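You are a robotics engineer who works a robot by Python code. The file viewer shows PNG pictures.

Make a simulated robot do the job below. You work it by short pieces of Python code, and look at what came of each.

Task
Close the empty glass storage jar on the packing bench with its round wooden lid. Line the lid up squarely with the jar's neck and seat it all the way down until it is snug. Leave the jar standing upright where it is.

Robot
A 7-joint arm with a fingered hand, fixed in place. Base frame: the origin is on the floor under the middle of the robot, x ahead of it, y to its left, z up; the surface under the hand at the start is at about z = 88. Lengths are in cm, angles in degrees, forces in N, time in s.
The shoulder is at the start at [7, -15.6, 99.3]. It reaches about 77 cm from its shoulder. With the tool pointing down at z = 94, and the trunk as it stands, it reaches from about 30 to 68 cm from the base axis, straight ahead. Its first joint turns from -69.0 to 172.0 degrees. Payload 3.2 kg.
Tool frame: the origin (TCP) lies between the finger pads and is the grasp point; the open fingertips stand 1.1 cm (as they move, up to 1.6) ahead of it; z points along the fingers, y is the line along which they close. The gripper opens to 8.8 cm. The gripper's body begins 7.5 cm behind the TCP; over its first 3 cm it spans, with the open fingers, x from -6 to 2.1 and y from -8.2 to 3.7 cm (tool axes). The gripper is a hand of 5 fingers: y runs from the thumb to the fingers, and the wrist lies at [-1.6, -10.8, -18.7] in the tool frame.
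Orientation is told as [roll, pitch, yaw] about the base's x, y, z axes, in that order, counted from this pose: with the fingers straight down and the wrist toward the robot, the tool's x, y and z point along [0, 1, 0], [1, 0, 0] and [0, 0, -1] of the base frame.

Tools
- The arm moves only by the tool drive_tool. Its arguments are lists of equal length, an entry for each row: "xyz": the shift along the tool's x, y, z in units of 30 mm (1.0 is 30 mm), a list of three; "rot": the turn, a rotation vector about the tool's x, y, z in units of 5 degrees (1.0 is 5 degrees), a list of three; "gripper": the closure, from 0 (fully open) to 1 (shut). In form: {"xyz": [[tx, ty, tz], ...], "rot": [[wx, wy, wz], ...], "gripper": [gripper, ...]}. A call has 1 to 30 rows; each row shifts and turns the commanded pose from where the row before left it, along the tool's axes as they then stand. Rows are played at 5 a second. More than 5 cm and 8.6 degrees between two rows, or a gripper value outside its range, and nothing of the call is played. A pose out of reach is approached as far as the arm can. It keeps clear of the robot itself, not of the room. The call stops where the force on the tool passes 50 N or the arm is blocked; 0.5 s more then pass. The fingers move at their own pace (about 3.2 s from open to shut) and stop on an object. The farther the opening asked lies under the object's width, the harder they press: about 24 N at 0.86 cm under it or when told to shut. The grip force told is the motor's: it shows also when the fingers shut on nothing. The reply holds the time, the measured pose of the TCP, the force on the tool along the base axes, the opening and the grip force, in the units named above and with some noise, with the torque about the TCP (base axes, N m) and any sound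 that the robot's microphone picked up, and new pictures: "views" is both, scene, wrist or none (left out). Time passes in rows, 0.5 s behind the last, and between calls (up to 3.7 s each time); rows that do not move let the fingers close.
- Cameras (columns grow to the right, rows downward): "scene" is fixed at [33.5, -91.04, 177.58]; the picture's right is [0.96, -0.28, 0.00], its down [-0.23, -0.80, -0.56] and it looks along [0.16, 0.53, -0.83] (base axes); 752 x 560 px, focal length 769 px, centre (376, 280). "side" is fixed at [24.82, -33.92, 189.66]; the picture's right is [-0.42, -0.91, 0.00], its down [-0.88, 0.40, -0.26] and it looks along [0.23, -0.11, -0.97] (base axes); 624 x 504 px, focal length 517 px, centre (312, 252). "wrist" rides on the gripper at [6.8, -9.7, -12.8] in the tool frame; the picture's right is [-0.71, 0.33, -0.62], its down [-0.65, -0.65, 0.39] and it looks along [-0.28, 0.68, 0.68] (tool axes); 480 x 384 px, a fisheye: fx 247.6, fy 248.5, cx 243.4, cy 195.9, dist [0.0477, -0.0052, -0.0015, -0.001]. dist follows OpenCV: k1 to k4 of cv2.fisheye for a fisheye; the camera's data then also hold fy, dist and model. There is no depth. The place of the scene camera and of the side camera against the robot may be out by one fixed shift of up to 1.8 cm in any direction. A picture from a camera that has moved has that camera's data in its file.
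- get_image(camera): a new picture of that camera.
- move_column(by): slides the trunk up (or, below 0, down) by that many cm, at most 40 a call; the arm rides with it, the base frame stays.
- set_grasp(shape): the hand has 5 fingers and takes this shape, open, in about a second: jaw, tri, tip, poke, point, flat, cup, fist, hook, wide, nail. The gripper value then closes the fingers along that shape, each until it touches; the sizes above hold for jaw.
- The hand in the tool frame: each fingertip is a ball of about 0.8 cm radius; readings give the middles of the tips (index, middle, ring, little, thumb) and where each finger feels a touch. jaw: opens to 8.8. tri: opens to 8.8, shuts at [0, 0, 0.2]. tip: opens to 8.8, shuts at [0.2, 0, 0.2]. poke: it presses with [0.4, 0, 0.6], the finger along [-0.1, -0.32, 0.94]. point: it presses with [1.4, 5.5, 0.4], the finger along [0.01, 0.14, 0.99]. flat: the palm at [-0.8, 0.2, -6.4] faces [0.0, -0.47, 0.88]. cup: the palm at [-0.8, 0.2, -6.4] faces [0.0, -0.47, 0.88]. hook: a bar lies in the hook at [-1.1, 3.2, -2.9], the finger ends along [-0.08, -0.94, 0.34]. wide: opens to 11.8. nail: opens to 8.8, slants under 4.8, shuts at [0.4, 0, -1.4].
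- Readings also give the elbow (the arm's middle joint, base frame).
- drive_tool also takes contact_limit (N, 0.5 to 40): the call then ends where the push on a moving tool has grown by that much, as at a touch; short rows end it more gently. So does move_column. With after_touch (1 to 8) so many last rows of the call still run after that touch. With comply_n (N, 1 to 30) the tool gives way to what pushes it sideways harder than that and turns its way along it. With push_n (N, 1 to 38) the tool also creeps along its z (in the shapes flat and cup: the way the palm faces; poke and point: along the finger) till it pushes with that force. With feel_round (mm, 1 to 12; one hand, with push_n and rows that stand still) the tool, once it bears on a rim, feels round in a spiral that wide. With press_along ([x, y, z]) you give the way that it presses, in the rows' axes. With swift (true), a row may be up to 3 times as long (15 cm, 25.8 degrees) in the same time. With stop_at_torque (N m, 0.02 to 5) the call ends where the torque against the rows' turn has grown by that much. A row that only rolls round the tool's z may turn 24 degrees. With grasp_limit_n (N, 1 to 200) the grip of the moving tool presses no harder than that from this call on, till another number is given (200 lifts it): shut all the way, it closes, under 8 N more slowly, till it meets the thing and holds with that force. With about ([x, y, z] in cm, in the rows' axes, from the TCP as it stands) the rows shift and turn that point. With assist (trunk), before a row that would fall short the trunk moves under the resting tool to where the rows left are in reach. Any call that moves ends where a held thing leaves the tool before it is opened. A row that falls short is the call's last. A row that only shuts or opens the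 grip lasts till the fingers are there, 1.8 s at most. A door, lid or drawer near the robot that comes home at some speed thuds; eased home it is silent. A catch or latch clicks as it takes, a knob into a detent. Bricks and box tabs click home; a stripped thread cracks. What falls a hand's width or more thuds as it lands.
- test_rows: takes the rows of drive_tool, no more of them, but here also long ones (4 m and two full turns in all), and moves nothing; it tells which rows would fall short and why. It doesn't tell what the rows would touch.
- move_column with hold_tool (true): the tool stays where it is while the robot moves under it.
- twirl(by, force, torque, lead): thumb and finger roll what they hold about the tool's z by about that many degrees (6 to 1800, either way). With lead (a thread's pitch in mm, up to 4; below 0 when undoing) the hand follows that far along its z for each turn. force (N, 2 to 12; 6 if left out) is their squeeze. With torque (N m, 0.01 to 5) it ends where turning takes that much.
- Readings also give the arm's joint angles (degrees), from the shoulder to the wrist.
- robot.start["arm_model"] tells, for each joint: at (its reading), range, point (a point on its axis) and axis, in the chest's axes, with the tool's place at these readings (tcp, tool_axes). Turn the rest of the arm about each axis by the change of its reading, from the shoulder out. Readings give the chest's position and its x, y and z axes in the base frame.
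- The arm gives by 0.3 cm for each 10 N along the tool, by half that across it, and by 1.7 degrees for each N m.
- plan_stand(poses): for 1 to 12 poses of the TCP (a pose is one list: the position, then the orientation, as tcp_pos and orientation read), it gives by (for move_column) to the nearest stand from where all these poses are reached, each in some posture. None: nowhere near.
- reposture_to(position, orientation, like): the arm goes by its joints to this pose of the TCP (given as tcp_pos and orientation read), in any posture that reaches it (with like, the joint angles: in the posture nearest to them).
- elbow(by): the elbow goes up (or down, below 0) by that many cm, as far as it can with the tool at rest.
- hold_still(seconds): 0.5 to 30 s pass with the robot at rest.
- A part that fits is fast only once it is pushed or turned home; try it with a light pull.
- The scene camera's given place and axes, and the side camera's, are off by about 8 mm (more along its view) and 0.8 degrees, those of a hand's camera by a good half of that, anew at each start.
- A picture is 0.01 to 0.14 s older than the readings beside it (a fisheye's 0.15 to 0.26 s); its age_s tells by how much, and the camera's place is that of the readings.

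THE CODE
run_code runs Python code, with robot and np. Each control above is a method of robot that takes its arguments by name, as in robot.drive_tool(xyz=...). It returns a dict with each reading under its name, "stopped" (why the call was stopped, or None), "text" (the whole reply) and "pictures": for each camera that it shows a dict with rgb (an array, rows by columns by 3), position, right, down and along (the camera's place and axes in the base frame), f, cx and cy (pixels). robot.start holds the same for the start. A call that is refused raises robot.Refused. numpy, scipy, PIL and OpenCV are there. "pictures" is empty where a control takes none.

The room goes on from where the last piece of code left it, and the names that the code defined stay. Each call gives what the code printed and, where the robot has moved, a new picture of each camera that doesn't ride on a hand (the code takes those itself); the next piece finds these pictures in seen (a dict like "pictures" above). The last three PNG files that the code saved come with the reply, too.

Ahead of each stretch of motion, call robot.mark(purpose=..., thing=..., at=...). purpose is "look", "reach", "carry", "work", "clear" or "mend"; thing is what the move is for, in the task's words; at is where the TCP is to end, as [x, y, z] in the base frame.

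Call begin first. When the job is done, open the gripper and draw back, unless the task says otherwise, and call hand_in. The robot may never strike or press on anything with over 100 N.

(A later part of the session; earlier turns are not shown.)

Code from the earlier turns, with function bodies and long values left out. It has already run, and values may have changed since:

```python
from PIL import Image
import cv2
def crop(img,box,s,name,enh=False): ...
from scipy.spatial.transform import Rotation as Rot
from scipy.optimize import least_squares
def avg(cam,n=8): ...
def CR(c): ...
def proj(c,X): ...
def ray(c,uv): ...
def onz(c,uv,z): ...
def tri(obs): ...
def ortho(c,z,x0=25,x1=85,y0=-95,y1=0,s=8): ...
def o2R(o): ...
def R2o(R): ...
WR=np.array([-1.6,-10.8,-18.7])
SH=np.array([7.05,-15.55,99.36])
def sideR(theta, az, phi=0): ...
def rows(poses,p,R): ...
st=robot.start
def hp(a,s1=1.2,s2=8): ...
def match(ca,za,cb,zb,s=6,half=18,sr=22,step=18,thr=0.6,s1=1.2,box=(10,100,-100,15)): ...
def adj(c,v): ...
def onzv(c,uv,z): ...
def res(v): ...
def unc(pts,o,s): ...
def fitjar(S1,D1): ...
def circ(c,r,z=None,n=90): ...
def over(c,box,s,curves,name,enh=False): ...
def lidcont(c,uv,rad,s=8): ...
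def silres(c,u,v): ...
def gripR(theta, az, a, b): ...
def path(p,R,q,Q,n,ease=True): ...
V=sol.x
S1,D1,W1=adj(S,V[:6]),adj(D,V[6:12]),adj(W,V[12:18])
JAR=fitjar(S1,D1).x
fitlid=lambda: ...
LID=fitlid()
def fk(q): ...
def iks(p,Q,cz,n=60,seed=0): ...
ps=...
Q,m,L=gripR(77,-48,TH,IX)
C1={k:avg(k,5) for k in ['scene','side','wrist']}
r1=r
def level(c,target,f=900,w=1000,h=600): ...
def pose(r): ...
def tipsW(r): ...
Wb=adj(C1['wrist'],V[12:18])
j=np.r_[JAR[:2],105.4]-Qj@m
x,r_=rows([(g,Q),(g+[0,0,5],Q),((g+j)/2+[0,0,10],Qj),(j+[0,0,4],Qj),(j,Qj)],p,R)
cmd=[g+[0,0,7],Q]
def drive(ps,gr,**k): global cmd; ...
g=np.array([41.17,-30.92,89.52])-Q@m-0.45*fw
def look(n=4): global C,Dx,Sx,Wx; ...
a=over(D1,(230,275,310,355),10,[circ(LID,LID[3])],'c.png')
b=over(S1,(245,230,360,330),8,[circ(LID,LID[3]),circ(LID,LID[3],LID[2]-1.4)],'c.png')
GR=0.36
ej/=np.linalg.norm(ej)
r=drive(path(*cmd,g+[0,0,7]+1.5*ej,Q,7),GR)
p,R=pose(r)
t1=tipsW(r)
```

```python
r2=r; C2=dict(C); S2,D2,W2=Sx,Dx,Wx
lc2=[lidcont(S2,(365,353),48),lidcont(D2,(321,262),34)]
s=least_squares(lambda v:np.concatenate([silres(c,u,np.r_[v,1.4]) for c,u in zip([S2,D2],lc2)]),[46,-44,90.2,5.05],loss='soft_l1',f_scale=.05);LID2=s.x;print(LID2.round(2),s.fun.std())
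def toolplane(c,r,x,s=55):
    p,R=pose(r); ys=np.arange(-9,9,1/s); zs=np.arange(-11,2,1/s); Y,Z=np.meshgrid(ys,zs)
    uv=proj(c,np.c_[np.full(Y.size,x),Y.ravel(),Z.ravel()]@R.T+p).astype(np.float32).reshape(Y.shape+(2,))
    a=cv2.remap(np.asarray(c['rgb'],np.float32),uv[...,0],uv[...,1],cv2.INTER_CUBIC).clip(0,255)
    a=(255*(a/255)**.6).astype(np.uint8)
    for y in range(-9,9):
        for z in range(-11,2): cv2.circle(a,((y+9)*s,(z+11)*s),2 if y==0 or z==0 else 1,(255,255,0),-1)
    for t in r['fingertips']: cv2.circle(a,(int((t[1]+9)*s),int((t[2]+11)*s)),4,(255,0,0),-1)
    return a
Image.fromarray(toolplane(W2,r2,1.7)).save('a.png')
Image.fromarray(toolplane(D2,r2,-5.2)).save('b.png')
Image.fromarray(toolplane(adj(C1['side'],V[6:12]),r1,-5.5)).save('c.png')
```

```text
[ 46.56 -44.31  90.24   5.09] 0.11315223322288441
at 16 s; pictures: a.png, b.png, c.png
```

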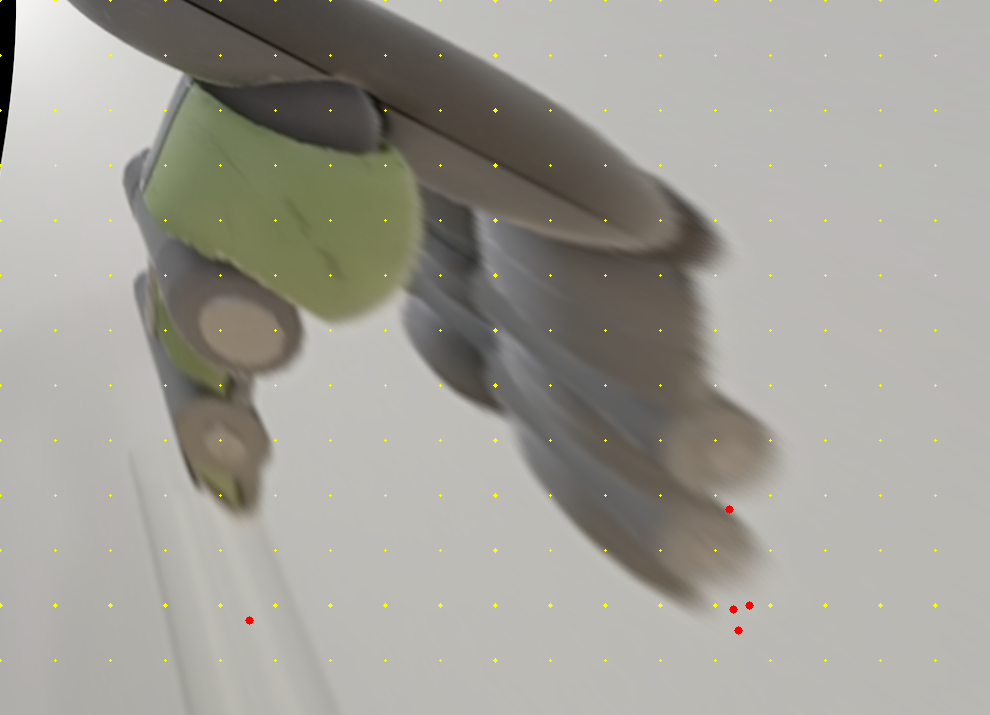

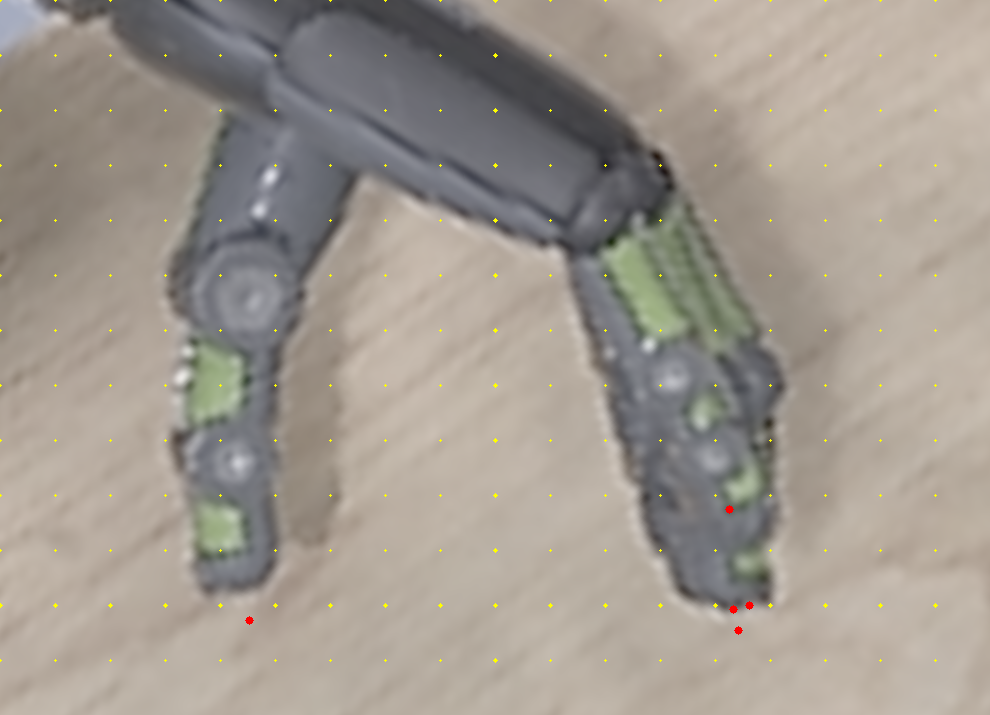

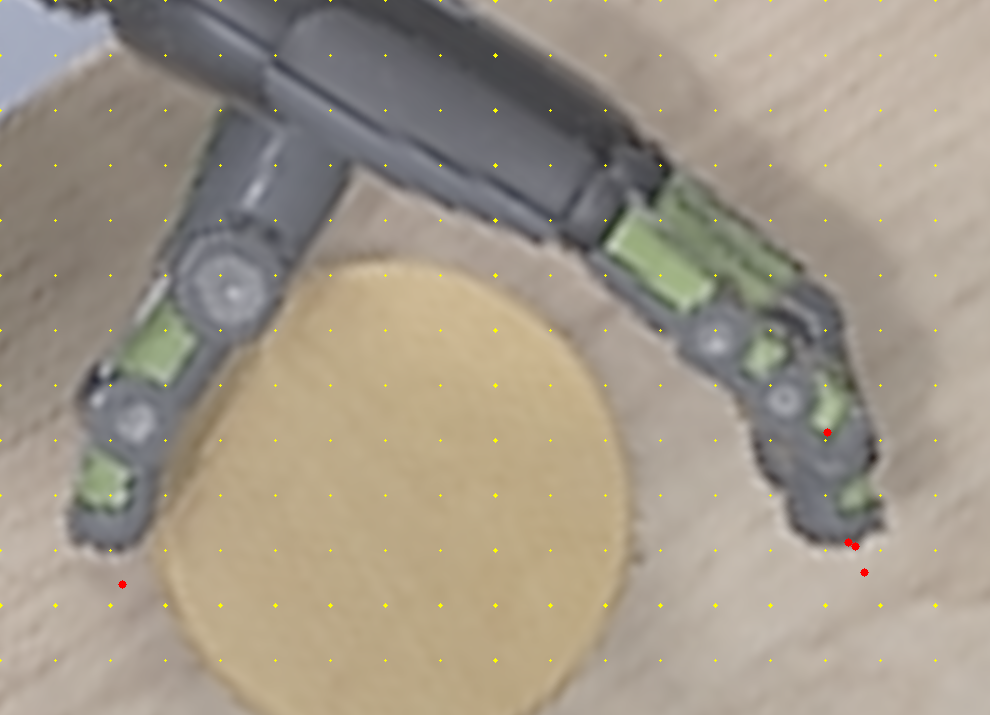

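```python
from scipy.optimize import linprog
T118=np.array([[0.83,6.43,-1.14],[-0.99,6.72,-0.6],[-2.79,6.55,-1.06],[-4.96,6.05,-3.13],[0.04,-6.77,-0.38]])
T88=np.array(st['fingertips']);T76=np.array([[0.92,4.34,0.08],[-0.95,4.42,0.47],[-2.76,4.45,0.04],[-4.51,4.15,-1.74],[-0.06,-4.46,0.29]])
SL=[(25,5,40,10,1.3,1.9),(20,-5,30,0,1.3,1.9),(25,0,35,5,1.3,1.9),(45,15,50,28,1.05,1.7),(-15,0,-35,-5,1.9,3)]
ss=np.linspace(0,1.3,66); FP=[]
for i in range(5):
    co=np.polyfit([0,.68,1],np.array([T118[i],T88[i],T76[i]]),2); a=SL[i]; L_=[]
    for s_ in ss:
        t=co[0]*s_**2+co[1]*s_+co[2]; d1=np.radians(a[0]+(a[1]-a[0])*s_); d2=np.radians(a[2]+(a[3]-a[2])*s_)
        dip=t-a[4]*np.array([0,np.sin(d1),np.cos(d1)]); pip=dip-a[5]*np.array([0,np.sin(d2),np.cos(d2)])
        L_.append(np.vstack([np.linspace(t,dip,12),np.linspace(dip,pip,14)[1:]]))
    FP.append(np.array(L_))
def contacts(c,g_):
    out=[]
    for i in range(5):
        d=FP[i]-c; h=d@g_; rad=d-h[...,None]*g_; rr=np.linalg.norm(rad,axis=-1)
        cl=rad*(np.minimum(rr,5.08)/rr)[...,None]+np.clip(h,0,1.4)[...,None]*g_; dist=np.linalg.norm(d-cl,axis=-1)
        k=np.where(dist.min(1)<.75)[0]
        if len(k)==0: out.append(None);continue
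        k=k[0];n=dist[k].argmin(); out.append((ss[k],cl[k,n],(cl[k,n]-d[k,n])/dist[k,n],n,h[k,0]))
    return out
def minmu(cs,g_,F=8):
    act=[(i,c) for i,c in enumerate(cs) if c]; lo,hi=0.02,2.5
    for it in range(8):
        mu=(lo+hi)/2;cols=[];own=[]
        for i,c in act:
            n=c[2];a=np.cross(n,[.3,.1,.9]);a/=np.linalg.norm(a);b=np.cross(n,a)
            for t in np.arange(10)*np.pi/5:
                f=n+mu*(a*np.cos(t)+b*np.sin(t));cols.append(np.r_[f,np.cross(c[1]-g_*1.1,f)]);own.append(i)
        A=np.array(cols).T;own=np.array(own);nf=len(act)-1
        Ae=np.vstack([A,A[1]*(own==4)]);be=np.r_[-g_*1.1,0,0,0,F]
        Au=np.array([A[1]*(own==i) for i,c in act if i<4]);bu=-np.ones(nf)*.7*F/nf
        if linprog(np.ones(len(own)),A_ub=Au,b_ub=bu,A_eq=Ae,b_eq=be).status==0: hi=mu
        else: lo=mu
    return hi
def grip(theta,dt,df,u):
    # thumb tip dt, ring tip df under the lid's top; centre u ahead of the thumb-ring line
    a=FP[4][20,0];b=FP[2][20,0];l=(b-a);Ln=np.linalg.norm(l);l/=Ln
    z=np.array([0,0,1.]);z-=l*(z@l);z/=np.linalg.norm(z);x=np.cross(l,z);th=np.radians(theta)
    g0=-np.sin(th)*x+np.cos(th)*z;f=np.cos(th)*x+np.sin(th)*z;k=(df-dt)/Ln;g_=g0*np.sqrt(1-k*k)+k*l
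    return (a+b)/2-g_*(dt+df)/2+u*f+0.15*l,g_
for theta in (30,40,46,52,58,64):
  for dt,df in ((.5,.4),(.8,.9),(.8,1.2)):
    for u in (-.3,.6):
        c,g_=grip(theta,dt,df,u);cs=contacts(c,g_);s0=min(x[0] for x in cs[:4] if x);cs=[x if x and (x[0]<s0+.6 or i==4) else None for i,x in enumerate(cs)]
        w=c-WR;L_=np.linalg.norm(w-g_*(w@g_))
        print(theta,dt,df,u,'L',round(L_,1),'mu',round(minmu(cs,g_),2),[(round(float(x[0]),2),int(x[3]),int(np.degrees(np.arcsin(x[2]@g_))),round(float(x[4]),1)) if x else None for x in cs])
```

```text
30 0.5 0.4 -0.3 L 15.3 mu 0.41 [None, (0.46, 1, 18, -0.1), (0.36, 6, 18, 0.3), (0.66, 1, 13, -0.1), (0.52, 4, 4, 0.6)]
30 0.5 0.4 0.6 L 16.0 mu 0.4 [None, (0.36, 0, 21, -0.3), (0.4, 5, 6, 0.4), (0.88, 0, 0, 0.1), (0.54, 4, 3, 0.6)]
30 0.8 0.9 -0.3 L 15.1 mu 0.68 [(0.7, 0, 59, -0.6), (0.38, 5, 18, 0.3), (0.3, 10, 15, 0.8), (0.62, 6, 5, 0.4), (0.48, 6, 5, 0.8)]
30 0.8 0.9 0.6 L 15.8 mu 1.28 [(0.58, 0, 85, -0.7), (0.3, 4, 18, 0.2), (0.36, 10, 8, 0.8), None, (0.52, 6, 3, 0.9)]
30 0.8 1.2 -0.3 L 14.9 mu 0.6 [(0.6, 0, 39, -0.5), (0.36, 8, 21, 0.5), (0.24, 13, 22, 1.0), (0.62, 10, 5, 0.6), (0.46, 7, 16, 0.8)]
30 0.8 1.2 0.6 L 15.6 mu 0.82 [(0.44, 0, 61, -0.6), (0.26, 6, 14, 0.4), (0.34, 13, 12, 1.1), None, (0.52, 6, 3, 0.9)]
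40 0.5 0.4 -0.3 L 17.1 mu 0.59 [None, (0.48, 0, 32, -0.4), (0.34, 7, 20, 0.3), (0.66, 6, 0, 0.4), (0.5, 5, 10, 0.5)]
40 0.5 0.4 0.6 L 17.9 mu 0.61 [None, (0.4, 0, 42, -0.5), (0.4, 6, 7, 0.4), (0.9, 0, 0, 0.5), (0.54, 4, 0, 0.5)]
40 0.8 0.9 -0.3 L 17.0 mu 0.52 [None, (0.4, 3, 21, -0.0), (0.28, 13, 29, 0.7), (0.62, 15, 10, 0.8), (0.48, 7, 8, 0.8)]
40 0.8 0.9 0.6 L 17.8 mu 0.53 [None, (0.32, 2, 22, -0.1), (0.36, 12, 12, 0.8), (0.9, 0, 0, 1.0), (0.54, 6, 0, 0.8)]
40 0.8 1.2 -0.3 L 16.8 mu 0.54 [None, (0.36, 6, 22, 0.2), (0.22, 15, 26, 0.9), (0.62, 17, 0, 1.1), (0.46, 7, 8, 0.8)]
40 0.8 1.2 0.6 L 17.6 mu 0.44 [None, (0.28, 4, 15, 0.1), (0.34, 15, 14, 1.1), None, (0.52, 7, 7, 0.8)]
46 0.5 0.4 -0.3 L 18.2 mu 0.66 [None, (0.52, 0, 46, -0.5), (0.34, 7, 15, 0.3), (0.66, 13, 5, 0.6), (0.5, 5, 7, 0.5)]
46 0.5 0.4 0.6 L 18.9 mu 0.77 [None, (0.46, 0, 55, -0.6), (0.4, 7, 9, 0.4), (0.88, 0, 0, 0.8), (0.56, 4, 0, 0.5)]
46 0.8 0.9 -0.3 L 18.1 mu 0.6 [None, (0.42, 2, 25, -0.1), (0.24, 14, 28, 0.7), (0.66, 16, 0, 1.1), (0.48, 8, 12, 0.8)]
46 0.8 0.9 0.6 L 18.8 mu 0.47 [None, (0.34, 0, 19, -0.2), (0.38, 13, 9, 0.9), (0.88, 0, 0, 1.3), (0.54, 6, 0, 0.8)]
46 0.8 1.2 -0.3 L 17.9 mu 0.52 [None, (0.36, 5, 25, 0.1), (0.2, 16, 22, 0.9), (0.66, 4, 0, 1.4), (0.46, 8, 12, 0.8)]
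46 0.8 1.2 0.6 L 18.7 mu 0.48 [None, (0.3, 3, 18, 0.0), (0.36, 16, 8, 1.1), (0.88, 0, -11, 1.5), (0.54, 7, 1, 0.8)]
52 0.5 0.4 -0.3 L 19.1 mu 0.94 [None, (0.58, 0, 60, -0.6), (0.34, 9, 20, 0.3), (0.66, 4, 0, 0.9), (0.5, 6, 11, 0.5)]
52 0.5 0.4 0.6 L 19.8 mu 0.81 [None, (0.52, 0, 69, -0.7), (0.4, 7, 4, 0.4), (0.88, 0, 0, 1.0), (0.56, 4, 0, 0.5)]
52 0.8 0.9 -0.3 L 19.0 mu 0.59 [None, (0.42, 1, 29, -0.3), (0.22, 15, 23, 0.7), (0.66, 3, 0, 1.4), (0.48, 8, 5, 0.8)]
52 0.8 0.9 0.6 L 19.7 mu 0.56 [None, (0.36, 0, 30, -0.4), (0.38, 14, 4, 0.9), (0.88, 0, -10, 1.5), (0.56, 5, 0, 0.8)]
52 0.8 1.2 -0.3 L 18.9 mu 0.55 [None, (0.38, 4, 27, -0.1), (0.16, 18, 22, 0.9), (0.66, 5, -3, 1.7), (0.46, 8, 4, 0.8)]
52 0.8 1.2 0.6 L 19.6 mu 0.55 [None, (0.32, 2, 20, -0.1), (0.38, 17, 0, 1.2), None, (0.54, 6, 0, 0.8)]
58 0.5 0.4 -0.3 L 19.8 mu 1.37 [None, (0.64, 0, 75, -0.7), (0.32, 12, 27, 0.3), (0.64, 3, 0, 1.2), (0.5, 6, 5, 0.5)]
58 0.5 0.4 0.6 L 20.6 mu 0.99 [None, (0.62, 0, 88, -0.7), (0.4, 8, 2, 0.4), (0.86, 0, 0, 1.3), (0.56, 3, 0, 0.5)]
58 0.8 0.9 -0.3 L 19.8 mu 0.68 [None, (0.44, 0, 34, -0.4), (0.18, 18, 26, 0.6), (0.64, 5, -5, 1.7), (0.48, 9, 4, 0.8)]
58 0.8 0.9 0.6 L 20.5 mu 0.65 [None, (0.38, 0, 40, -0.5), (0.4, 15, 0, 0.9), (0.9, 1, -27, 1.8), (0.56, 4, 0, 0.8)]
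58 0.8 1.2 -0.3 L 19.7 mu 0.63 [None, (0.38, 3, 29, -0.2), (0.14, 21, 20, 0.9), (0.66, 13, -2, 2.0), (0.46, 9, 3, 0.8)]
58 0.8 1.2 0.6 L 20.4 mu 0.6 [None, (0.34, 1, 24, -0.2), (0.4, 15, 0, 1.2), None, (0.54, 5, 0, 0.8)]
64 0.5 0.4 -0.3 L 20.4 mu 1.72 [None, (0.8, 0, 89, -0.7), (0.28, 15, 30, 0.3), (0.64, 3, 0, 1.4), (0.5, 7, 5, 0.5)]
64 0.5 0.4 0.6 L 21.2 mu 0.92 [None, (0.8, 0, 90, -0.7), (0.42, 7, 0, 0.4), (0.84, 0, -9, 1.5), (0.56, 3, 0, 0.5)]
64 0.8 0.9 -0.3 L 20.4 mu 0.98 [None, (0.48, 0, 45, -0.5), (0.14, 21, 20, 0.6), (0.66, 14, -8, 1.9), (0.48, 12, 15, 0.8)]
64 0.8 0.9 0.6 L 21.2 mu 0.74 [None, (0.42, 0, 51, -0.6), (0.42, 7, 0, 0.9), (0.98, 5, -39, 2.0), (0.56, 3, 0, 0.8)]
64 0.8 1.2 -0.3 L 20.3 mu 0.79 [None, (0.4, 3, 37, -0.3), (0.12, 23, 6, 0.9), (0.7, 17, -22, 2.2), (0.46, 13, 23, 0.8)]
64 0.8 1.2 0.6 L 21.1 mu 0.58 [None, (0.36, 0, 28, -0.3), (0.42, 6, 0, 1.2), None, (0.56, 4, 0, 0.8)]
at 16 s; pictures: none, as the robot has not moved
```

```python
import time
CAM=np.array([6.8,-9.7,-12.8])
def gv(theta,gy): th=np.radians(theta);k=np.sqrt(1-gy*gy);return np.array([k*np.sin(th),gy,k*np.cos(th)])
def evalg(theta,gy,dt,u,verbose=False):
    g_=gv(theta,gy);l=np.array([0,1.,0])-g_*g_[1];l/=np.linalg.norm(l);f=np.cross(g_,l)*np.sign(theta)
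    c=FP[4][24,0]-g_*dt+l*np.sqrt(5.85**2-u*u)+u*f
    for it in range(3):
        cs=contacts(c,g_)
        if not cs[4] or not any(cs[:4]): return None
        sf=sorted(x[0] for x in cs[:4] if x); e_=np.mean([sf[0],min(sf[:2][-1],sf[0]+.2)])-cs[4][0]+.03
        if it<2: c=c+l*e_*1.1
    cs=[x if x and (x[0]<sf[0]+.6 or i==4) else None for i,x in enumerate(cs)]
    low=max(((FP[i][:int((cs[i][0] if cs[i] else 1)/.02)+1]-c)@g_).max() for i in range(5))
    w=c-WR;L_=np.linalg.norm(w-g_*(w@g_)); cam=2.25-(CAM-c)@g_
    if not verbose and (low>1.35 or sum(x is not None for x in cs)<3): return None
    mu=minmu(cs,g_)
    if verbose: print((theta,gy,dt,u),'c',c.round(2),'L %.1f mu %.2f low %.2f cam %.1f'%(L_,mu,low,cam),[(round(float(x[0]),2),int(x[3]),int(np.degrees(np.arcsin(x[2]@g_))),round(float(x[4]),1)) if x else None for x in cs])
    return L_,mu,low,cam,c,g_
rng=np.random.default_rng(1);RES=[];t0=time.time()
while time.time()-t0<50:
    a=(round(rng.choice([-1,1])*rng.uniform(30,88)),round(rng.uniform(-.35,.15),3),round(rng.uniform(.3,1.15),2),round(rng.uniform(-1.5,2.2),2))
    o=evalg(*a)
    if o: RES.append(a+o[:4])
RES=np.array(RES);print(len(RES))
for sg in (1,-1):
    for lo in (16,17,18,19,20,20.6,21.2):
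        k=RES[(np.sign(RES[:,0])==sg)&(RES[:,4]>=lo)&(RES[:,4]<lo+1)];k=k[np.argsort(k[:,5])[:3]]
        for a in k: evalg(*[float(x) for x in a[:4]],True)
```

```text
code20:21: RuntimeWarning: invalid value encountered in divide
  k=k[0];n=dist[k].argmin(); out.append((ss[k],cl[k,n],(cl[k,n]-d[k,n])/dist[k,n],n,h[k,0]))
Traceback (most recent call last):
  File "code21", line 23, in <module>
    o=evalg(*a)
  File "code21", line 17, in evalg
    mu=minmu(cs,g_)
  File "code20", line 34, in minmu
    if linprog(np.ones(len(own)),A_ub=Au,b_ub=bu,A_eq=Ae,b_eq=be).status==0: hi=mu
       ~~~~~~~^^^^^^^^^^^^^^^^^^^^^^^^^^^^^^^^^^^^^^^^^^^^^^^^^^^
ValueError: Invalid input for linprog: A_ub must not contain values inf, nan, or None
at 16 s; pictures: none, as the robot has not moved
```

```python
import warnings; warnings.simplefilter('ignore')
t0=time.time();RES=list(RES)
while time.time()-t0<50:
    a=(round(rng.choice([-1,1])*rng.uniform(30,88)),round(rng.uniform(-.35,.15),3),round(rng.uniform(.3,1.15),2),round(rng.uniform(-1.5,2.2),2))
    try: o=evalg(*a)
    except ValueError: o=None
    if o: RES.append(a+o[:4])
RES=np.array(RES);print(len(RES))
for sg in (1,-1):
    for lo in (16,17,18,19,20,21):
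        k=RES[(np.sign(RES[:,0])==sg)&(RES[:,4]>=lo)&(RES[:,4]<lo+1)];k=k[np.argsort(k[:,5])[:4]]
        for a in k: evalg(*[float(x) for x in a[:4]],True)
```

```text
3223
(41.0, -0.042, 1.12, 0.73) c [-1.12 -0.02 -0.14] L 16.4 mu 0.30 low 1.11 cam 6.2 [(0.4, 12, 12, 0.9), (0.44, 1, 11, -0.1), None, None, (0.44, 2, 0, 1.1)]
(47.0, 0.055, 0.33, 0.88) c [-1.06 -0.05  0.25] L 16.8 mu 0.32 low 1.29 cam 5.9 [(0.42, 2, 0, 1.3), (0.44, 3, 3, 0.2), None, None, (0.46, 3, 2, 0.3)]
(50.0, 0.055, 0.42, 0.21) c [-0.68 -0.12 -0.26] L 16.8 mu 0.33 low 1.27 cam 5.1 [(0.26, 18, 9, 1.3), (0.44, 5, 9, 0.3), None, None, (0.38, 4, 4, 0.4)]
(44.0, 0.023, 0.63, 1.18) c [-1.37 -0.05  0.32] L 16.7 mu 0.34 low 1.26 cam 6.2 [(0.5, 0, 0, 1.3), (0.44, 3, 6, 0.2), None, None, (0.5, 0, 0, 0.6)]
(46.0, 0.007, 0.76, 1.21) c [-1.4  -0.04  0.36] L 17.3 mu 0.31 low 1.24 cam 5.6 [(0.5, 0, 0, 1.2), (0.44, 2, 5, 0.1), None, None, (0.5, 0, 0, 0.8)]
(45.0, -0.006, 0.88, 1.13) c [-1.38 -0.03  0.25] L 17.1 mu 0.31 low 1.18 cam 5.6 [(0.48, 2, 0, 1.2), (0.44, 2, 7, 0.1), None, None, (0.48, 0, 0, 0.9)]
(46.0, 0.021, 0.43, 1.28) c [-1.27 -0.03  0.59] L 17.2 mu 0.33 low 1.06 cam 5.9 [(0.5, 0, 0, 1.1), (0.46, 0, 5, -0.1), None, None, (0.5, 0, 0, 0.4)]
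(42.0, -0.043, 1.13, 1.67) c [-1.82  0.02  0.51] L 17.3 mu 0.37 low 1.15 cam 6.0 [(0.58, 0, 0, 1.1), (0.46, 0, 3, -0.0), None, None, (0.54, 0, 0, 1.1)]
(52.0, -0.008, 0.96, 0.93) c [-1.28 -0.04  0.22] L 18.3 mu 0.28 low 1.32 cam 3.8 [(0.46, 3, 0, 1.3), (0.44, 2, 7, 0.0), None, None, (0.48, 0, 0, 1.0)]
(51.0, 0.011, 0.76, 1.1) c [-1.32 -0.03  0.39] L 18.1 mu 0.30 low 1.32 cam 4.3 [(0.46, 0, 0, 1.3), (0.44, 2, 5, 0.1), None, None, (0.5, 0, 0, 0.8)]
(49.0, -0.008, 0.86, 1.53) c [-1.61 -0.01  0.67] L 18.2 mu 0.32 low 1.25 cam 4.7 [(0.54, 0, 0, 1.2), (0.46, 0, 0, -0.0), None, None, (0.54, 0, 0, 0.9)]
(53.0, -0.029, 1.04, 1.06) c [-1.32 -0.01  0.37] L 18.7 mu 0.32 low 1.18 cam 3.4 [(0.46, 2, 0, 1.2), (0.44, 0, 10, -0.1), None, None, (0.48, 0, 0, 1.0)]
(60.0, -0.02, 1.03, 0.64) c [-1.1  -0.02  0.15] L 19.5 mu 0.32 low 1.32 cam 1.7 [(0.4, 16, 0, 1.3), (0.44, 1, 12, -0.1), None, None, (0.46, 1, 0, 1.0)]
(57.0, -0.021, 1.09, 0.74) c [-1.2  -0.03  0.14] L 19.1 mu 0.34 low 1.34 cam 2.4 [(0.42, 5, 0, 1.3), (0.44, 2, 12, -0.0), None, None, (0.46, 1, 0, 1.1)]
(58.0, -0.014, 0.84, 0.71) c [-1.01 -0.02  0.25] L 19.2 mu 0.39 low 1.17 cam 2.4 [(0.4, 16, 0, 1.2), (0.46, 0, 15, -0.2), None, None, (0.46, 1, 0, 0.8)]
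(62.0, -0.008, 0.79, 0.8) c [-1.02 -0.02  0.41] L 19.8 mu 0.41 low 1.26 cam 1.5 [(0.42, 3, 0, 1.3), (0.46, 0, 17, -0.2), None, None, (0.48, 0, 0, 0.8)]
(65.0, 0.007, 0.68, 0.74) c [-0.95 -0.03  0.42] L 20.1 mu 0.38 low 1.34 cam 0.9 [(0.4, 3, 0, 1.3), (0.46, 0, 13, -0.2), None, None, (0.46, 1, 0, 0.7)]
(67.0, -0.039, 1.12, 0.79) c [-1.12  0.02  0.43] L 20.7 mu 0.46 low 1.30 cam -0.2 [(0.42, 3, 0, 1.3), (0.44, 0, 22, -0.3), None, None, (0.48, 0, 0, 1.1)]
(60.0, 0.002, 0.72, 1.52) c [-1.38 -0.02  1.  ] L 20.1 mu 0.47 low 1.34 cam 2.1 [(0.52, 0, 0, 1.3), (0.48, 0, 10, -0.1), None, None, (0.54, 0, 0, 0.7)]
(64.0, -0.039, 1.12, 1.17) c [-1.31  0.01  0.71] L 20.6 mu 0.48 low 1.31 cam 0.5 [(0.48, 0, 0, 1.3), (0.46, 0, 20, -0.3), None, None, (0.5, 0, 0, 1.1)]
(67.0, -0.037, 1.09, 1.26) c [-1.29  0.02  0.87] L 21.1 mu 0.52 low 1.33 cam -0.2 [(0.48, 0, 0, 1.3), (0.46, 0, 22, -0.3), None, None, (0.5, 0, 0, 1.1)]
(70.0, -0.028, 0.93, 1.18) c [-1.11 -0.    0.9 ] L 21.3 mu 0.59 low 1.30 cam -0.8 [(0.46, 0, 0, 1.3), (0.48, 0, 28, -0.4), None, None, (0.5, 0, 0, 0.9)]
(74.0, -0.031, 0.96, 1.05) c [-1.03  0.02  0.84] L 21.6 mu 0.60 low 1.32 cam -1.8 [(0.44, 1, 0, 1.3), (0.48, 0, 31, -0.4), None, None, (0.5, 0, 0, 1.0)]
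(74.0, -0.002, 0.63, 1.08) c [-0.88 -0.01  0.92] L 21.6 mu 0.61 low 1.32 cam -1.4 [(0.44, 0, 0, 1.3), (0.5, 0, 30, -0.4), None, None, (0.5, 0, 0, 0.6)]
(-37.0, -0.113, 0.69, -1.07) c [-0.82  0.02 -0.62] L 16.9 mu 0.34 low 0.81 cam 15.4 [None, (0.42, 2, 15, -0.0), (0.42, 10, 4, 0.8), (0.86, 0, 0, 0.8), (0.44, 6, 12, 0.7)]
(-37.0, -0.082, 0.57, -1.0) c [-0.73  0.02 -0.63] L 16.6 mu 0.34 low 1.05 cam 15.7 [None, (0.4, 4, 13, 0.2), (0.42, 13, 10, 1.1), (0.88, 0, 0, 1.0), (0.44, 5, 11, 0.6)]
(-39.0, -0.059, 0.39, -0.79) c [-0.57  0.02 -0.49] L 16.9 mu 0.34 low 1.25 cam 15.9 [None, (0.38, 5, 11, 0.3), (0.44, 15, 9, 1.2), (0.94, 0, 0, 1.2), (0.44, 4, 12, 0.4)]
(-33.0, -0.092, 0.59, -0.61) c [-0.47  0.08 -0.33] L 16.4 mu 0.35 low 0.87 cam 15.7 [None, (0.4, 2, 12, 0.0), (0.5, 9, 0, 0.9), None, (0.46, 4, 0, 0.6)]
(-37.0, -0.113, 0.85, 0.33) c [0.38 0.21 0.11] L 18.0 mu 0.28 low 1.21 cam 15.2 [None, (0.4, 2, 5, 0.1), (0.66, 0, 0, 1.2), None, (0.52, 0, 0, 0.9)]
(-30.0, -0.149, 1.12, 0.12) c [ 0.23  0.24 -0.09] L 17.1 mu 0.31 low 1.13 cam 14.9 [None, (0.4, 0, 11, -0.1), (0.64, 3, 0, 0.8), None, (0.52, 0, 0, 1.1)]
(-37.0, -0.109, 0.55, -0.27) c [-0.26  0.15 -0.04] L 17.5 mu 0.37 low 0.85 cam 15.5 [None, (0.4, 0, 11, -0.1), (0.54, 5, 0, 0.9), None, (0.5, 4, 0, 0.6)]
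(-39.0, -0.103, 0.32, -1.06) c [-0.98  0.   -0.4 ] L 17.1 mu 0.37 low 0.67 cam 15.7 [None, (0.44, 0, 17, -0.2), (0.42, 9, 9, 0.6), (0.86, 0, 0, 0.7), (0.46, 3, 7, 0.3)]
(-40.0, -0.137, 1.03, -0.01) c [ 0.14  0.2  -0.12] L 18.4 mu 0.31 low 1.20 cam 14.8 [None, (0.38, 2, 10, 0.0), (0.6, 0, 0, 1.2), None, (0.5, 2, 0, 1.0)]
(-36.0, -0.128, 0.92, 0.51) c [0.51 0.25 0.23] L 18.1 mu 0.34 low 1.10 cam 15.1 [None, (0.4, 1, 7, -0.0), (0.7, 0, 0, 1.1), None, (0.54, 0, 0, 0.9)]
(-42.0, -0.108, 0.49, 0.49) c [0.27 0.2  0.49] L 18.8 mu 0.35 low 1.11 cam 15.3 [None, (0.42, 0, 7, -0.1), (0.66, 0, 0, 1.1), None, (0.54, 0, 0, 0.5)]
(-39.0, -0.144, 1.01, 0.24) c [0.29 0.24 0.09] L 18.5 mu 0.35 low 1.09 cam 14.8 [None, (0.38, 1, 13, -0.1), (0.64, 0, 0, 1.1), None, (0.52, 0, 0, 1.0)]
(-42.0, -0.154, 0.99, 0.29) c [0.27 0.24 0.19] L 19.0 mu 0.34 low 1.14 cam 14.6 [None, (0.4, 0, 12, -0.2), (0.64, 0, 0, 1.1), None, (0.52, 0, 0, 1.0)]
(-44.0, -0.15, 0.87, 0.0) c [-0.    0.19  0.07] L 19.1 mu 0.37 low 1.22 cam 14.6 [None, (0.4, 0, 16, -0.2), (0.58, 0, 0, 1.0), None, (0.52, 1, 0, 0.9)]
(-50.0, -0.207, 0.3, -0.42) c [-0.99  0.21  0.34] L 20.0 mu 0.39 low 0.46 cam 14.3 [None, None, (0.44, 0, 10, -0.1), (0.9, 0, 0, 0.5), (0.58, 2, 0, 0.3)]
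(-48.0, -0.213, 0.42, -0.47) c [-0.95  0.2   0.28] L 19.7 mu 0.41 low 0.42 cam 14.3 [None, None, (0.44, 0, 12, -0.2), (0.92, 0, 0, 0.4), (0.58, 2, 0, 0.4)]
(-61.0, -0.235, 0.62, -0.45) c [-0.9   0.17  0.04] L 21.0 mu 0.36 low 1.23 cam 12.5 [None, None, (0.42, 6, 6, 0.2), (0.84, 0, 0, 1.2), (0.54, 3, 0, 0.6)]
(-52.0, -0.281, 1.07, -0.15) c [-0.61  0.35  0.35] L 20.8 mu 0.38 low 1.09 cam 12.8 [None, None, (0.44, 0, 13, -0.2), (0.98, 0, 0, 0.6), (0.58, 0, 0, 1.1)]
(-55.0, -0.248, 0.63, -0.25) c [-0.85  0.23  0.35] L 20.8 mu 0.39 low 0.74 cam 13.2 [None, None, (0.44, 1, 13, -0.1), (0.94, 0, 0, 0.7), (0.58, 0, 0, 0.6)]
(-60.0, -0.214, 0.36, -0.36) c [-0.97  0.16  0.2 ] L 20.9 mu 0.39 low 1.14 cam 13.1 [None, None, (0.42, 5, 6, 0.2), (0.86, 0, 0, 1.1), (0.54, 3, 0, 0.4)]
(-63.0, -0.239, 0.58, 0.22) c [-0.68  0.3   0.65] L 21.7 mu 0.30 low 1.33 cam 12.3 [None, None, (0.46, 2, 0, 0.2), (0.98, 0, 0, 1.3), (0.6, 0, 0, 0.6)]
(-65.0, -0.248, 0.46, 0.35) c [-0.8   0.25  0.82] L 22.0 mu 0.30 low 1.24 cam 12.0 [None, None, (0.48, 1, 0, 0.1), (1.0, 0, 0, 1.2), (0.6, 0, 0, 0.4)]
(-63.0, -0.218, 0.33, 0.14) c [-0.82  0.24  0.63] L 21.6 mu 0.30 low 1.30 cam 12.7 [None, None, (0.46, 3, 0, 0.2), (0.96, 0, 0, 1.3), (0.6, 0, 0, 0.3)]
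(-62.0, -0.257, 0.69, -0.07) c [-0.8   0.25  0.4 ] L 21.5 mu 0.31 low 1.16 cam 12.2 [None, None, (0.44, 3, 6, 0.1), (0.92, 0, 0, 1.2), (0.58, 0, 0, 0.7)]
at 16 s; pictures: none, as the robot has not moved
```

```python
for a in [(59,0,.86,1.1),(59,0,.66,1.1),(59,0,1.0,1.1),(59,0,.86,.8),(59,0,.86,1.4),(57,0,.86,1.1),(55,0,.9,1.1)]: evalg(*a,True)
cur=[circ(LID2,5.08),circ(LID2,5.08,LID2[2]-1.4)]
a=over(S2,(315,305,415,405),7,cur,'a.png');b=over(D2,(286,227,356,297),10,cur[:1],'a.png');Image.fromarray(np.hstack([a,b])).save('a.png')
over(level(W2,LID2[:3],2200,1000,700),(0,0,1000,700),1,cur+[circ(LID2,4.6,V[18])],'b.png')
over(level(Wb,LID[:3]-[0,0,1.5],1300,1000,700),(0,0,1000,700),1,[circ(LID,5.08),circ(LID,5.08,LID[2]-1.4),circ(LID,4.6,V[18])],'c.png');
```

```text
(59, 0, 0.86, 1.1) c [-1.29 -0.02  0.55] L 19.6 mu 0.31 low 1.41 cam 2.2 [(0.46, 0, 0, 1.4), (0.44, 1, 7, -0.0), None, None, (0.5, 0, 0, 0.9)]
(59, 0, 0.66, 1.1) c [-1.12 -0.03  0.65] L 19.6 mu 0.47 low 1.21 cam 2.4 [(0.46, 0, 0, 1.2), (0.46, 0, 17, -0.2), None, None, (0.48, 0, 0, 0.7)]
(59, 0, 1.0, 1.1) c [-1.41 -0.03  0.48] L 19.6 mu 0.32 low 1.55 cam 2.1 [(0.46, 2, -2, 1.5), (0.44, 3, 5, 0.1), None, None, (0.48, 0, 0, 1.0)]
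(59, 0, 0.86, 0.8) c [-1.14 -0.02  0.29] L 19.3 mu 0.36 low 1.38 cam 2.2 [(0.42, 3, 0, 1.4), (0.44, 2, 12, -0.0), None, None, (0.46, 1, 0, 0.9)]
(59, 0, 0.86, 1.4) c [-1.45 -0.03  0.81] L 19.8 mu 0.31 low 1.44 cam 2.2 [(0.5, 0, -2, 1.4), (0.46, 0, 1, -0.0), None, None, (0.52, 0, 0, 0.9)]
(57, 0, 0.86, 1.1) c [-1.31 -0.02  0.5 ] L 19.2 mu 0.30 low 1.38 cam 2.7 [(0.46, 0, 0, 1.4), (0.44, 1, 6, -0.0), None, None, (0.5, 0, 0, 0.9)]
(55, 0, 0.9, 1.1) c [-1.36 -0.03  0.43] L 18.9 mu 0.31 low 1.39 cam 3.2 [(0.46, 0, 0, 1.4), (0.44, 2, 6, 0.0), None, None, (0.48, 0, 0, 0.9)]
at 16 s; pictures: a.png, b.png, c.png
```

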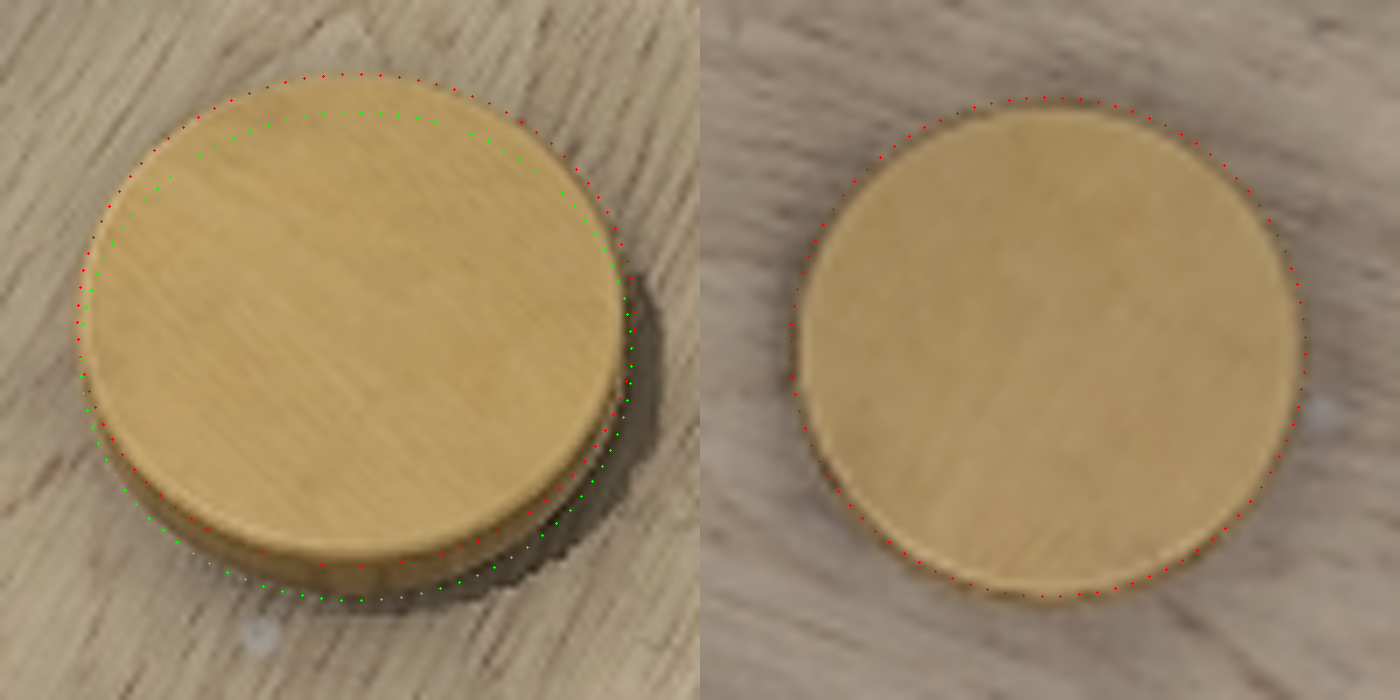

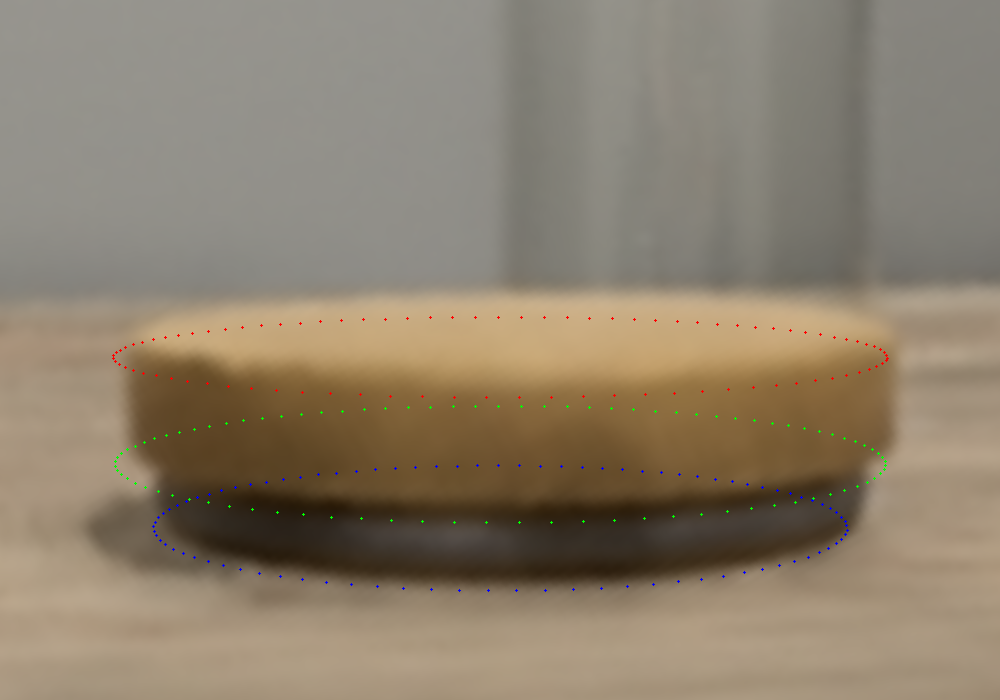

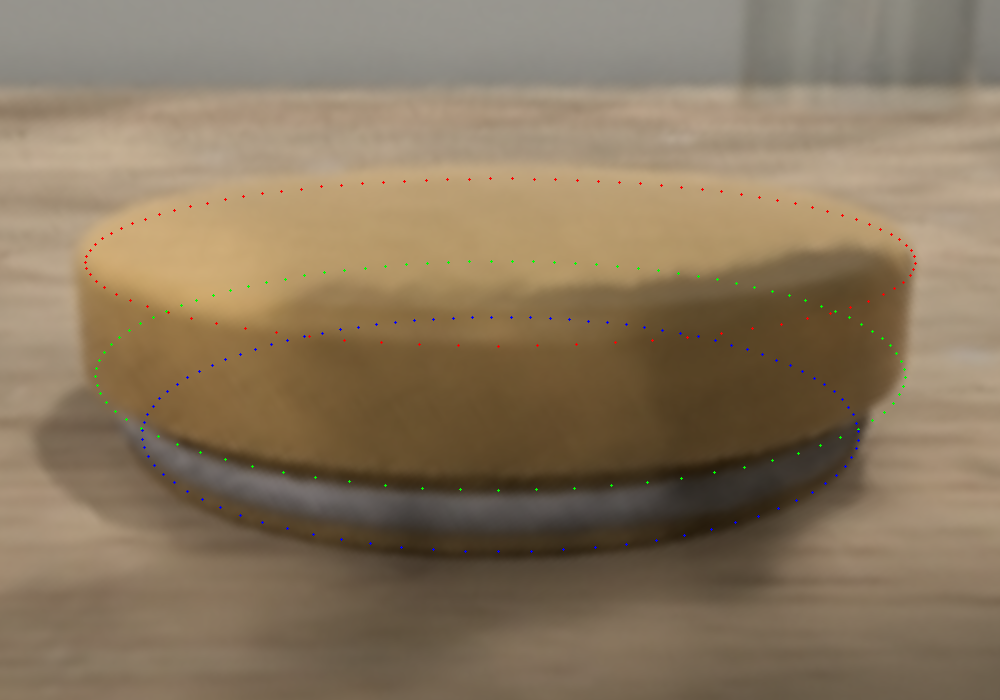

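```python
_,_,_,_,cL,gL=evalg(59,0,.86,1.1)
def holdR(c,g_,az):
    h=c-WR;h=h-g_*(h@g_);h/=np.linalg.norm(h)
    e=np.array([np.cos(np.radians(az)),np.sin(np.radians(az)),0]);G=np.array([0,0,-1.])
    return np.c_[e,G,np.cross(e,G)]@np.c_[h,g_,np.cross(h,g_)].T
def bez(p,R,via,q,Q,n,rfrac=1.):
    rv=Rot.from_matrix(R.T@Q).as_rotvec(); t=np.arange(1,n+1)/n; t=0.4*t+0.6*(3*t**2-2*t**3)
    return [((1-s)**2*p+2*s*(1-s)*np.array(via)+s*s*np.array(q),R@Rot.from_rotvec(rv*min(1,s/rfrac)).as_matrix()) for s in t]
Q=holdR(cL,gL,-47.3); g=np.array([46.52,-44.28,90.45])-Q@cL; print(g,R2o(Q))
ps=bez(*cmd,g+[-1,2,5],g+[0,0,1.5],Q,10,.75)
x,r_=rows(ps+[(g,Q)],*cmd); tr=robot.test_rows(xyz=x,rot=r_,gripper=[0]*len(x))['text'];print(tr)
assert tr.startswith('every')
robot.mark(purpose="mend",thing="round wooden lid",at=g.round(1).tolist())
r=drive(ps,0)
if not r['stopped']: r=drive(path(*cmd,g,Q,5,False),0,contact_limit=4)
t1=tipsW(r);print(t1.round(2)); look(6)
L2=np.array([46.52,-44.28,90.45]); cur=[circ(L2,5.08),circ(L2,5.08,88.95),t1]
over(level(Wx,L2-[0,0,1],1100,1000,600),(0,0,1000,600),1,cur,'a.png')
a=over(Sx,(290,280,430,400),6,cur,'b.png');b=over(Dx,(266,217,356,307),8,cur,'b.png');Image.fromarray(np.hstack([a,b])).save('b.png')
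```

```text
Traceback (most recent call last):
  File "code24", line 2, in <module>
    _,_,_,_,cL,gL=evalg(59,0,.86,1.1)
    ^^^^^^^^^^^^^
TypeError: cannot unpack non-iterable NoneType object
at 16 s; pictures: none, as the robot has not moved
```

```python
_,_,_,_,cL,gL=evalg(59,0,.86,1.1,True)
def holdR(c,g_,az):
    h=c-WR;h=h-g_*(h@g_);h/=np.linalg.norm(h)
    e=np.array([np.cos(np.radians(az)),np.sin(np.radians(az)),0]);G=np.array([0,0,-1.])
    return np.c_[e,G,np.cross(e,G)]@np.c_[h,g_,np.cross(h,g_)].T
def bez(p,R,via,q,Q,n,rfrac=1.):
    rv=Rot.from_matrix(R.T@Q).as_rotvec(); t=np.arange(1,n+1)/n; t=0.4*t+0.6*(3*t**2-2*t**3)
    return [((1-s)**2*p+2*s*(1-s)*np.array(via)+s*s*np.array(q),R@Rot.from_rotvec(rv*min(1,s/rfrac)).as_matrix()) for s in t]
Q=holdR(cL,gL,-47.3); g=np.array([46.52,-44.28,90.45])-Q@cL; print(g,R2o(Q))
ps=bez(*cmd,g+[-1,2,5],g+[0,0,1.5],Q,10,.75)
x,r_=rows(ps+[(g,Q)],*cmd); tr=robot.test_rows(xyz=x,rot=r_,gripper=[0]*len(x))['text'];print(tr)
assert tr.startswith('every')
robot.mark(purpose="mend",thing="round wooden lid",at=g.round(1).tolist())
r=drive(ps,0)
if not r['stopped']: r=drive(path(*cmd,g,Q,5,False),0,contact_limit=4)
t1=tipsW(r);print(t1.round(2)); look(6)
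L2=np.array([46.52,-44.28,90.45]); cur=[circ(L2,5.08),circ(L2,5.08,88.95),t1]
over(level(Wx,L2-[0,0,1],1100,1000,600),(0,0,1000,600),1,cur,'a.png')
a=over(Sx,(290,280,430,400),6,cur,'b.png');b=over(Dx,(266,217,356,307),8,cur,'b.png');Image.fromarray(np.hstack([a,b])).save('b.png')
```

```text
(59, 0, 0.86, 1.1) c [-1.29 -0.02  0.55] L 19.6 mu 0.31 low 1.41 cam 2.2 [(0.46, 0, 0, 1.4), (0.44, 1, 7, -0.0), None, None, (0.5, 0, 0, 0.9)]
[ 46.35563219 -43.15554321  89.62653196] [-59.           0.           9.28601301]
every row is in reach
fingertips at the last pose, as now bent (base frame): [[50.7, -42.1, 88.7], [51.0, -43.2, 90.1], [51.1, -43.8, 91.9], [50.8, -43.2, 94.4], [42.0, -44.1, 89.4]]
t: 18.7
tcp_pos: [46.43, -43.11, 91.09]
orientation: [-59.2, -0.1, 9.1]
wrist_force: [0.4, 1.0, -0.5]
torque: [-0.01, 0.01, -0.02]
gripper_width: 11.77
grasp_force: 0.0
shape: wide
fingertips: [[0.86, 6.49, -1.1], [-0.92, 6.68, -0.59], [-2.69, 6.67, -1.06], [-4.87, 5.86, -2.91], [-0.03, -6.78, -0.46]]
joint angles: [149.2, 49.0, -14.7, 120.4, 10.8, 57.6, -104.9]
elbow: [17.36, -34.82, 127.81]
joints allow a turn about the tool's z of: [330.0, -220.0]
trunk travel left (down, up): [-77.9, 6.1]
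chest position: [0.0, -0.17, 115.36]
chest axes: [[1.0, 0.0, -0.0004], [0.0, 1.0, 0.002], [0.0004, -0.002, 1.0]]
t: 20.1
tcp_pos: [46.42, -43.12, 89.53]
orientation: [-59.2, -0.1, 9.1]
wrist_force: [0.4, 0.3, -0.7]
torque: [0.0, 0.04, 0.05]
gripper_width: 11.77
grasp_force: 0.0
shape: wide
fingertips: [[0.86, 6.49, -1.1], [-0.92, 6.68, -0.59], [-2.69, 6.67, -1.06], [-4.87, 5.86, -2.91], [-0.03, -6.78, -0.46]]
joint angles: [144.7, 50.3, -12.4, 118.6, 9.1, 58.9, -103.7]
elbow: [17.82, -35.08, 126.66]
joints allow a turn about the tool's z of: [330.0, -220.0]
trunk travel left (down, up): [-77.9, 6.1]
chest position: [0.01, -0.15, 115.36]
chest axes: [[1.0, 0.0, -0.0005], [0.0, 1.0, 0.0018], [0.0005, -0.0018, 1.0]]
[[ 52.61 -40.73  89.37]
 [ 53.01 -42.03  90.63]
 [ 53.07 -42.53  92.4 ]
 [ 52.2  -42.19  95.21]
 [ 39.66 -43.82  89.78]]
at 20 s; pictures: scene, side, a.png, b.png
```

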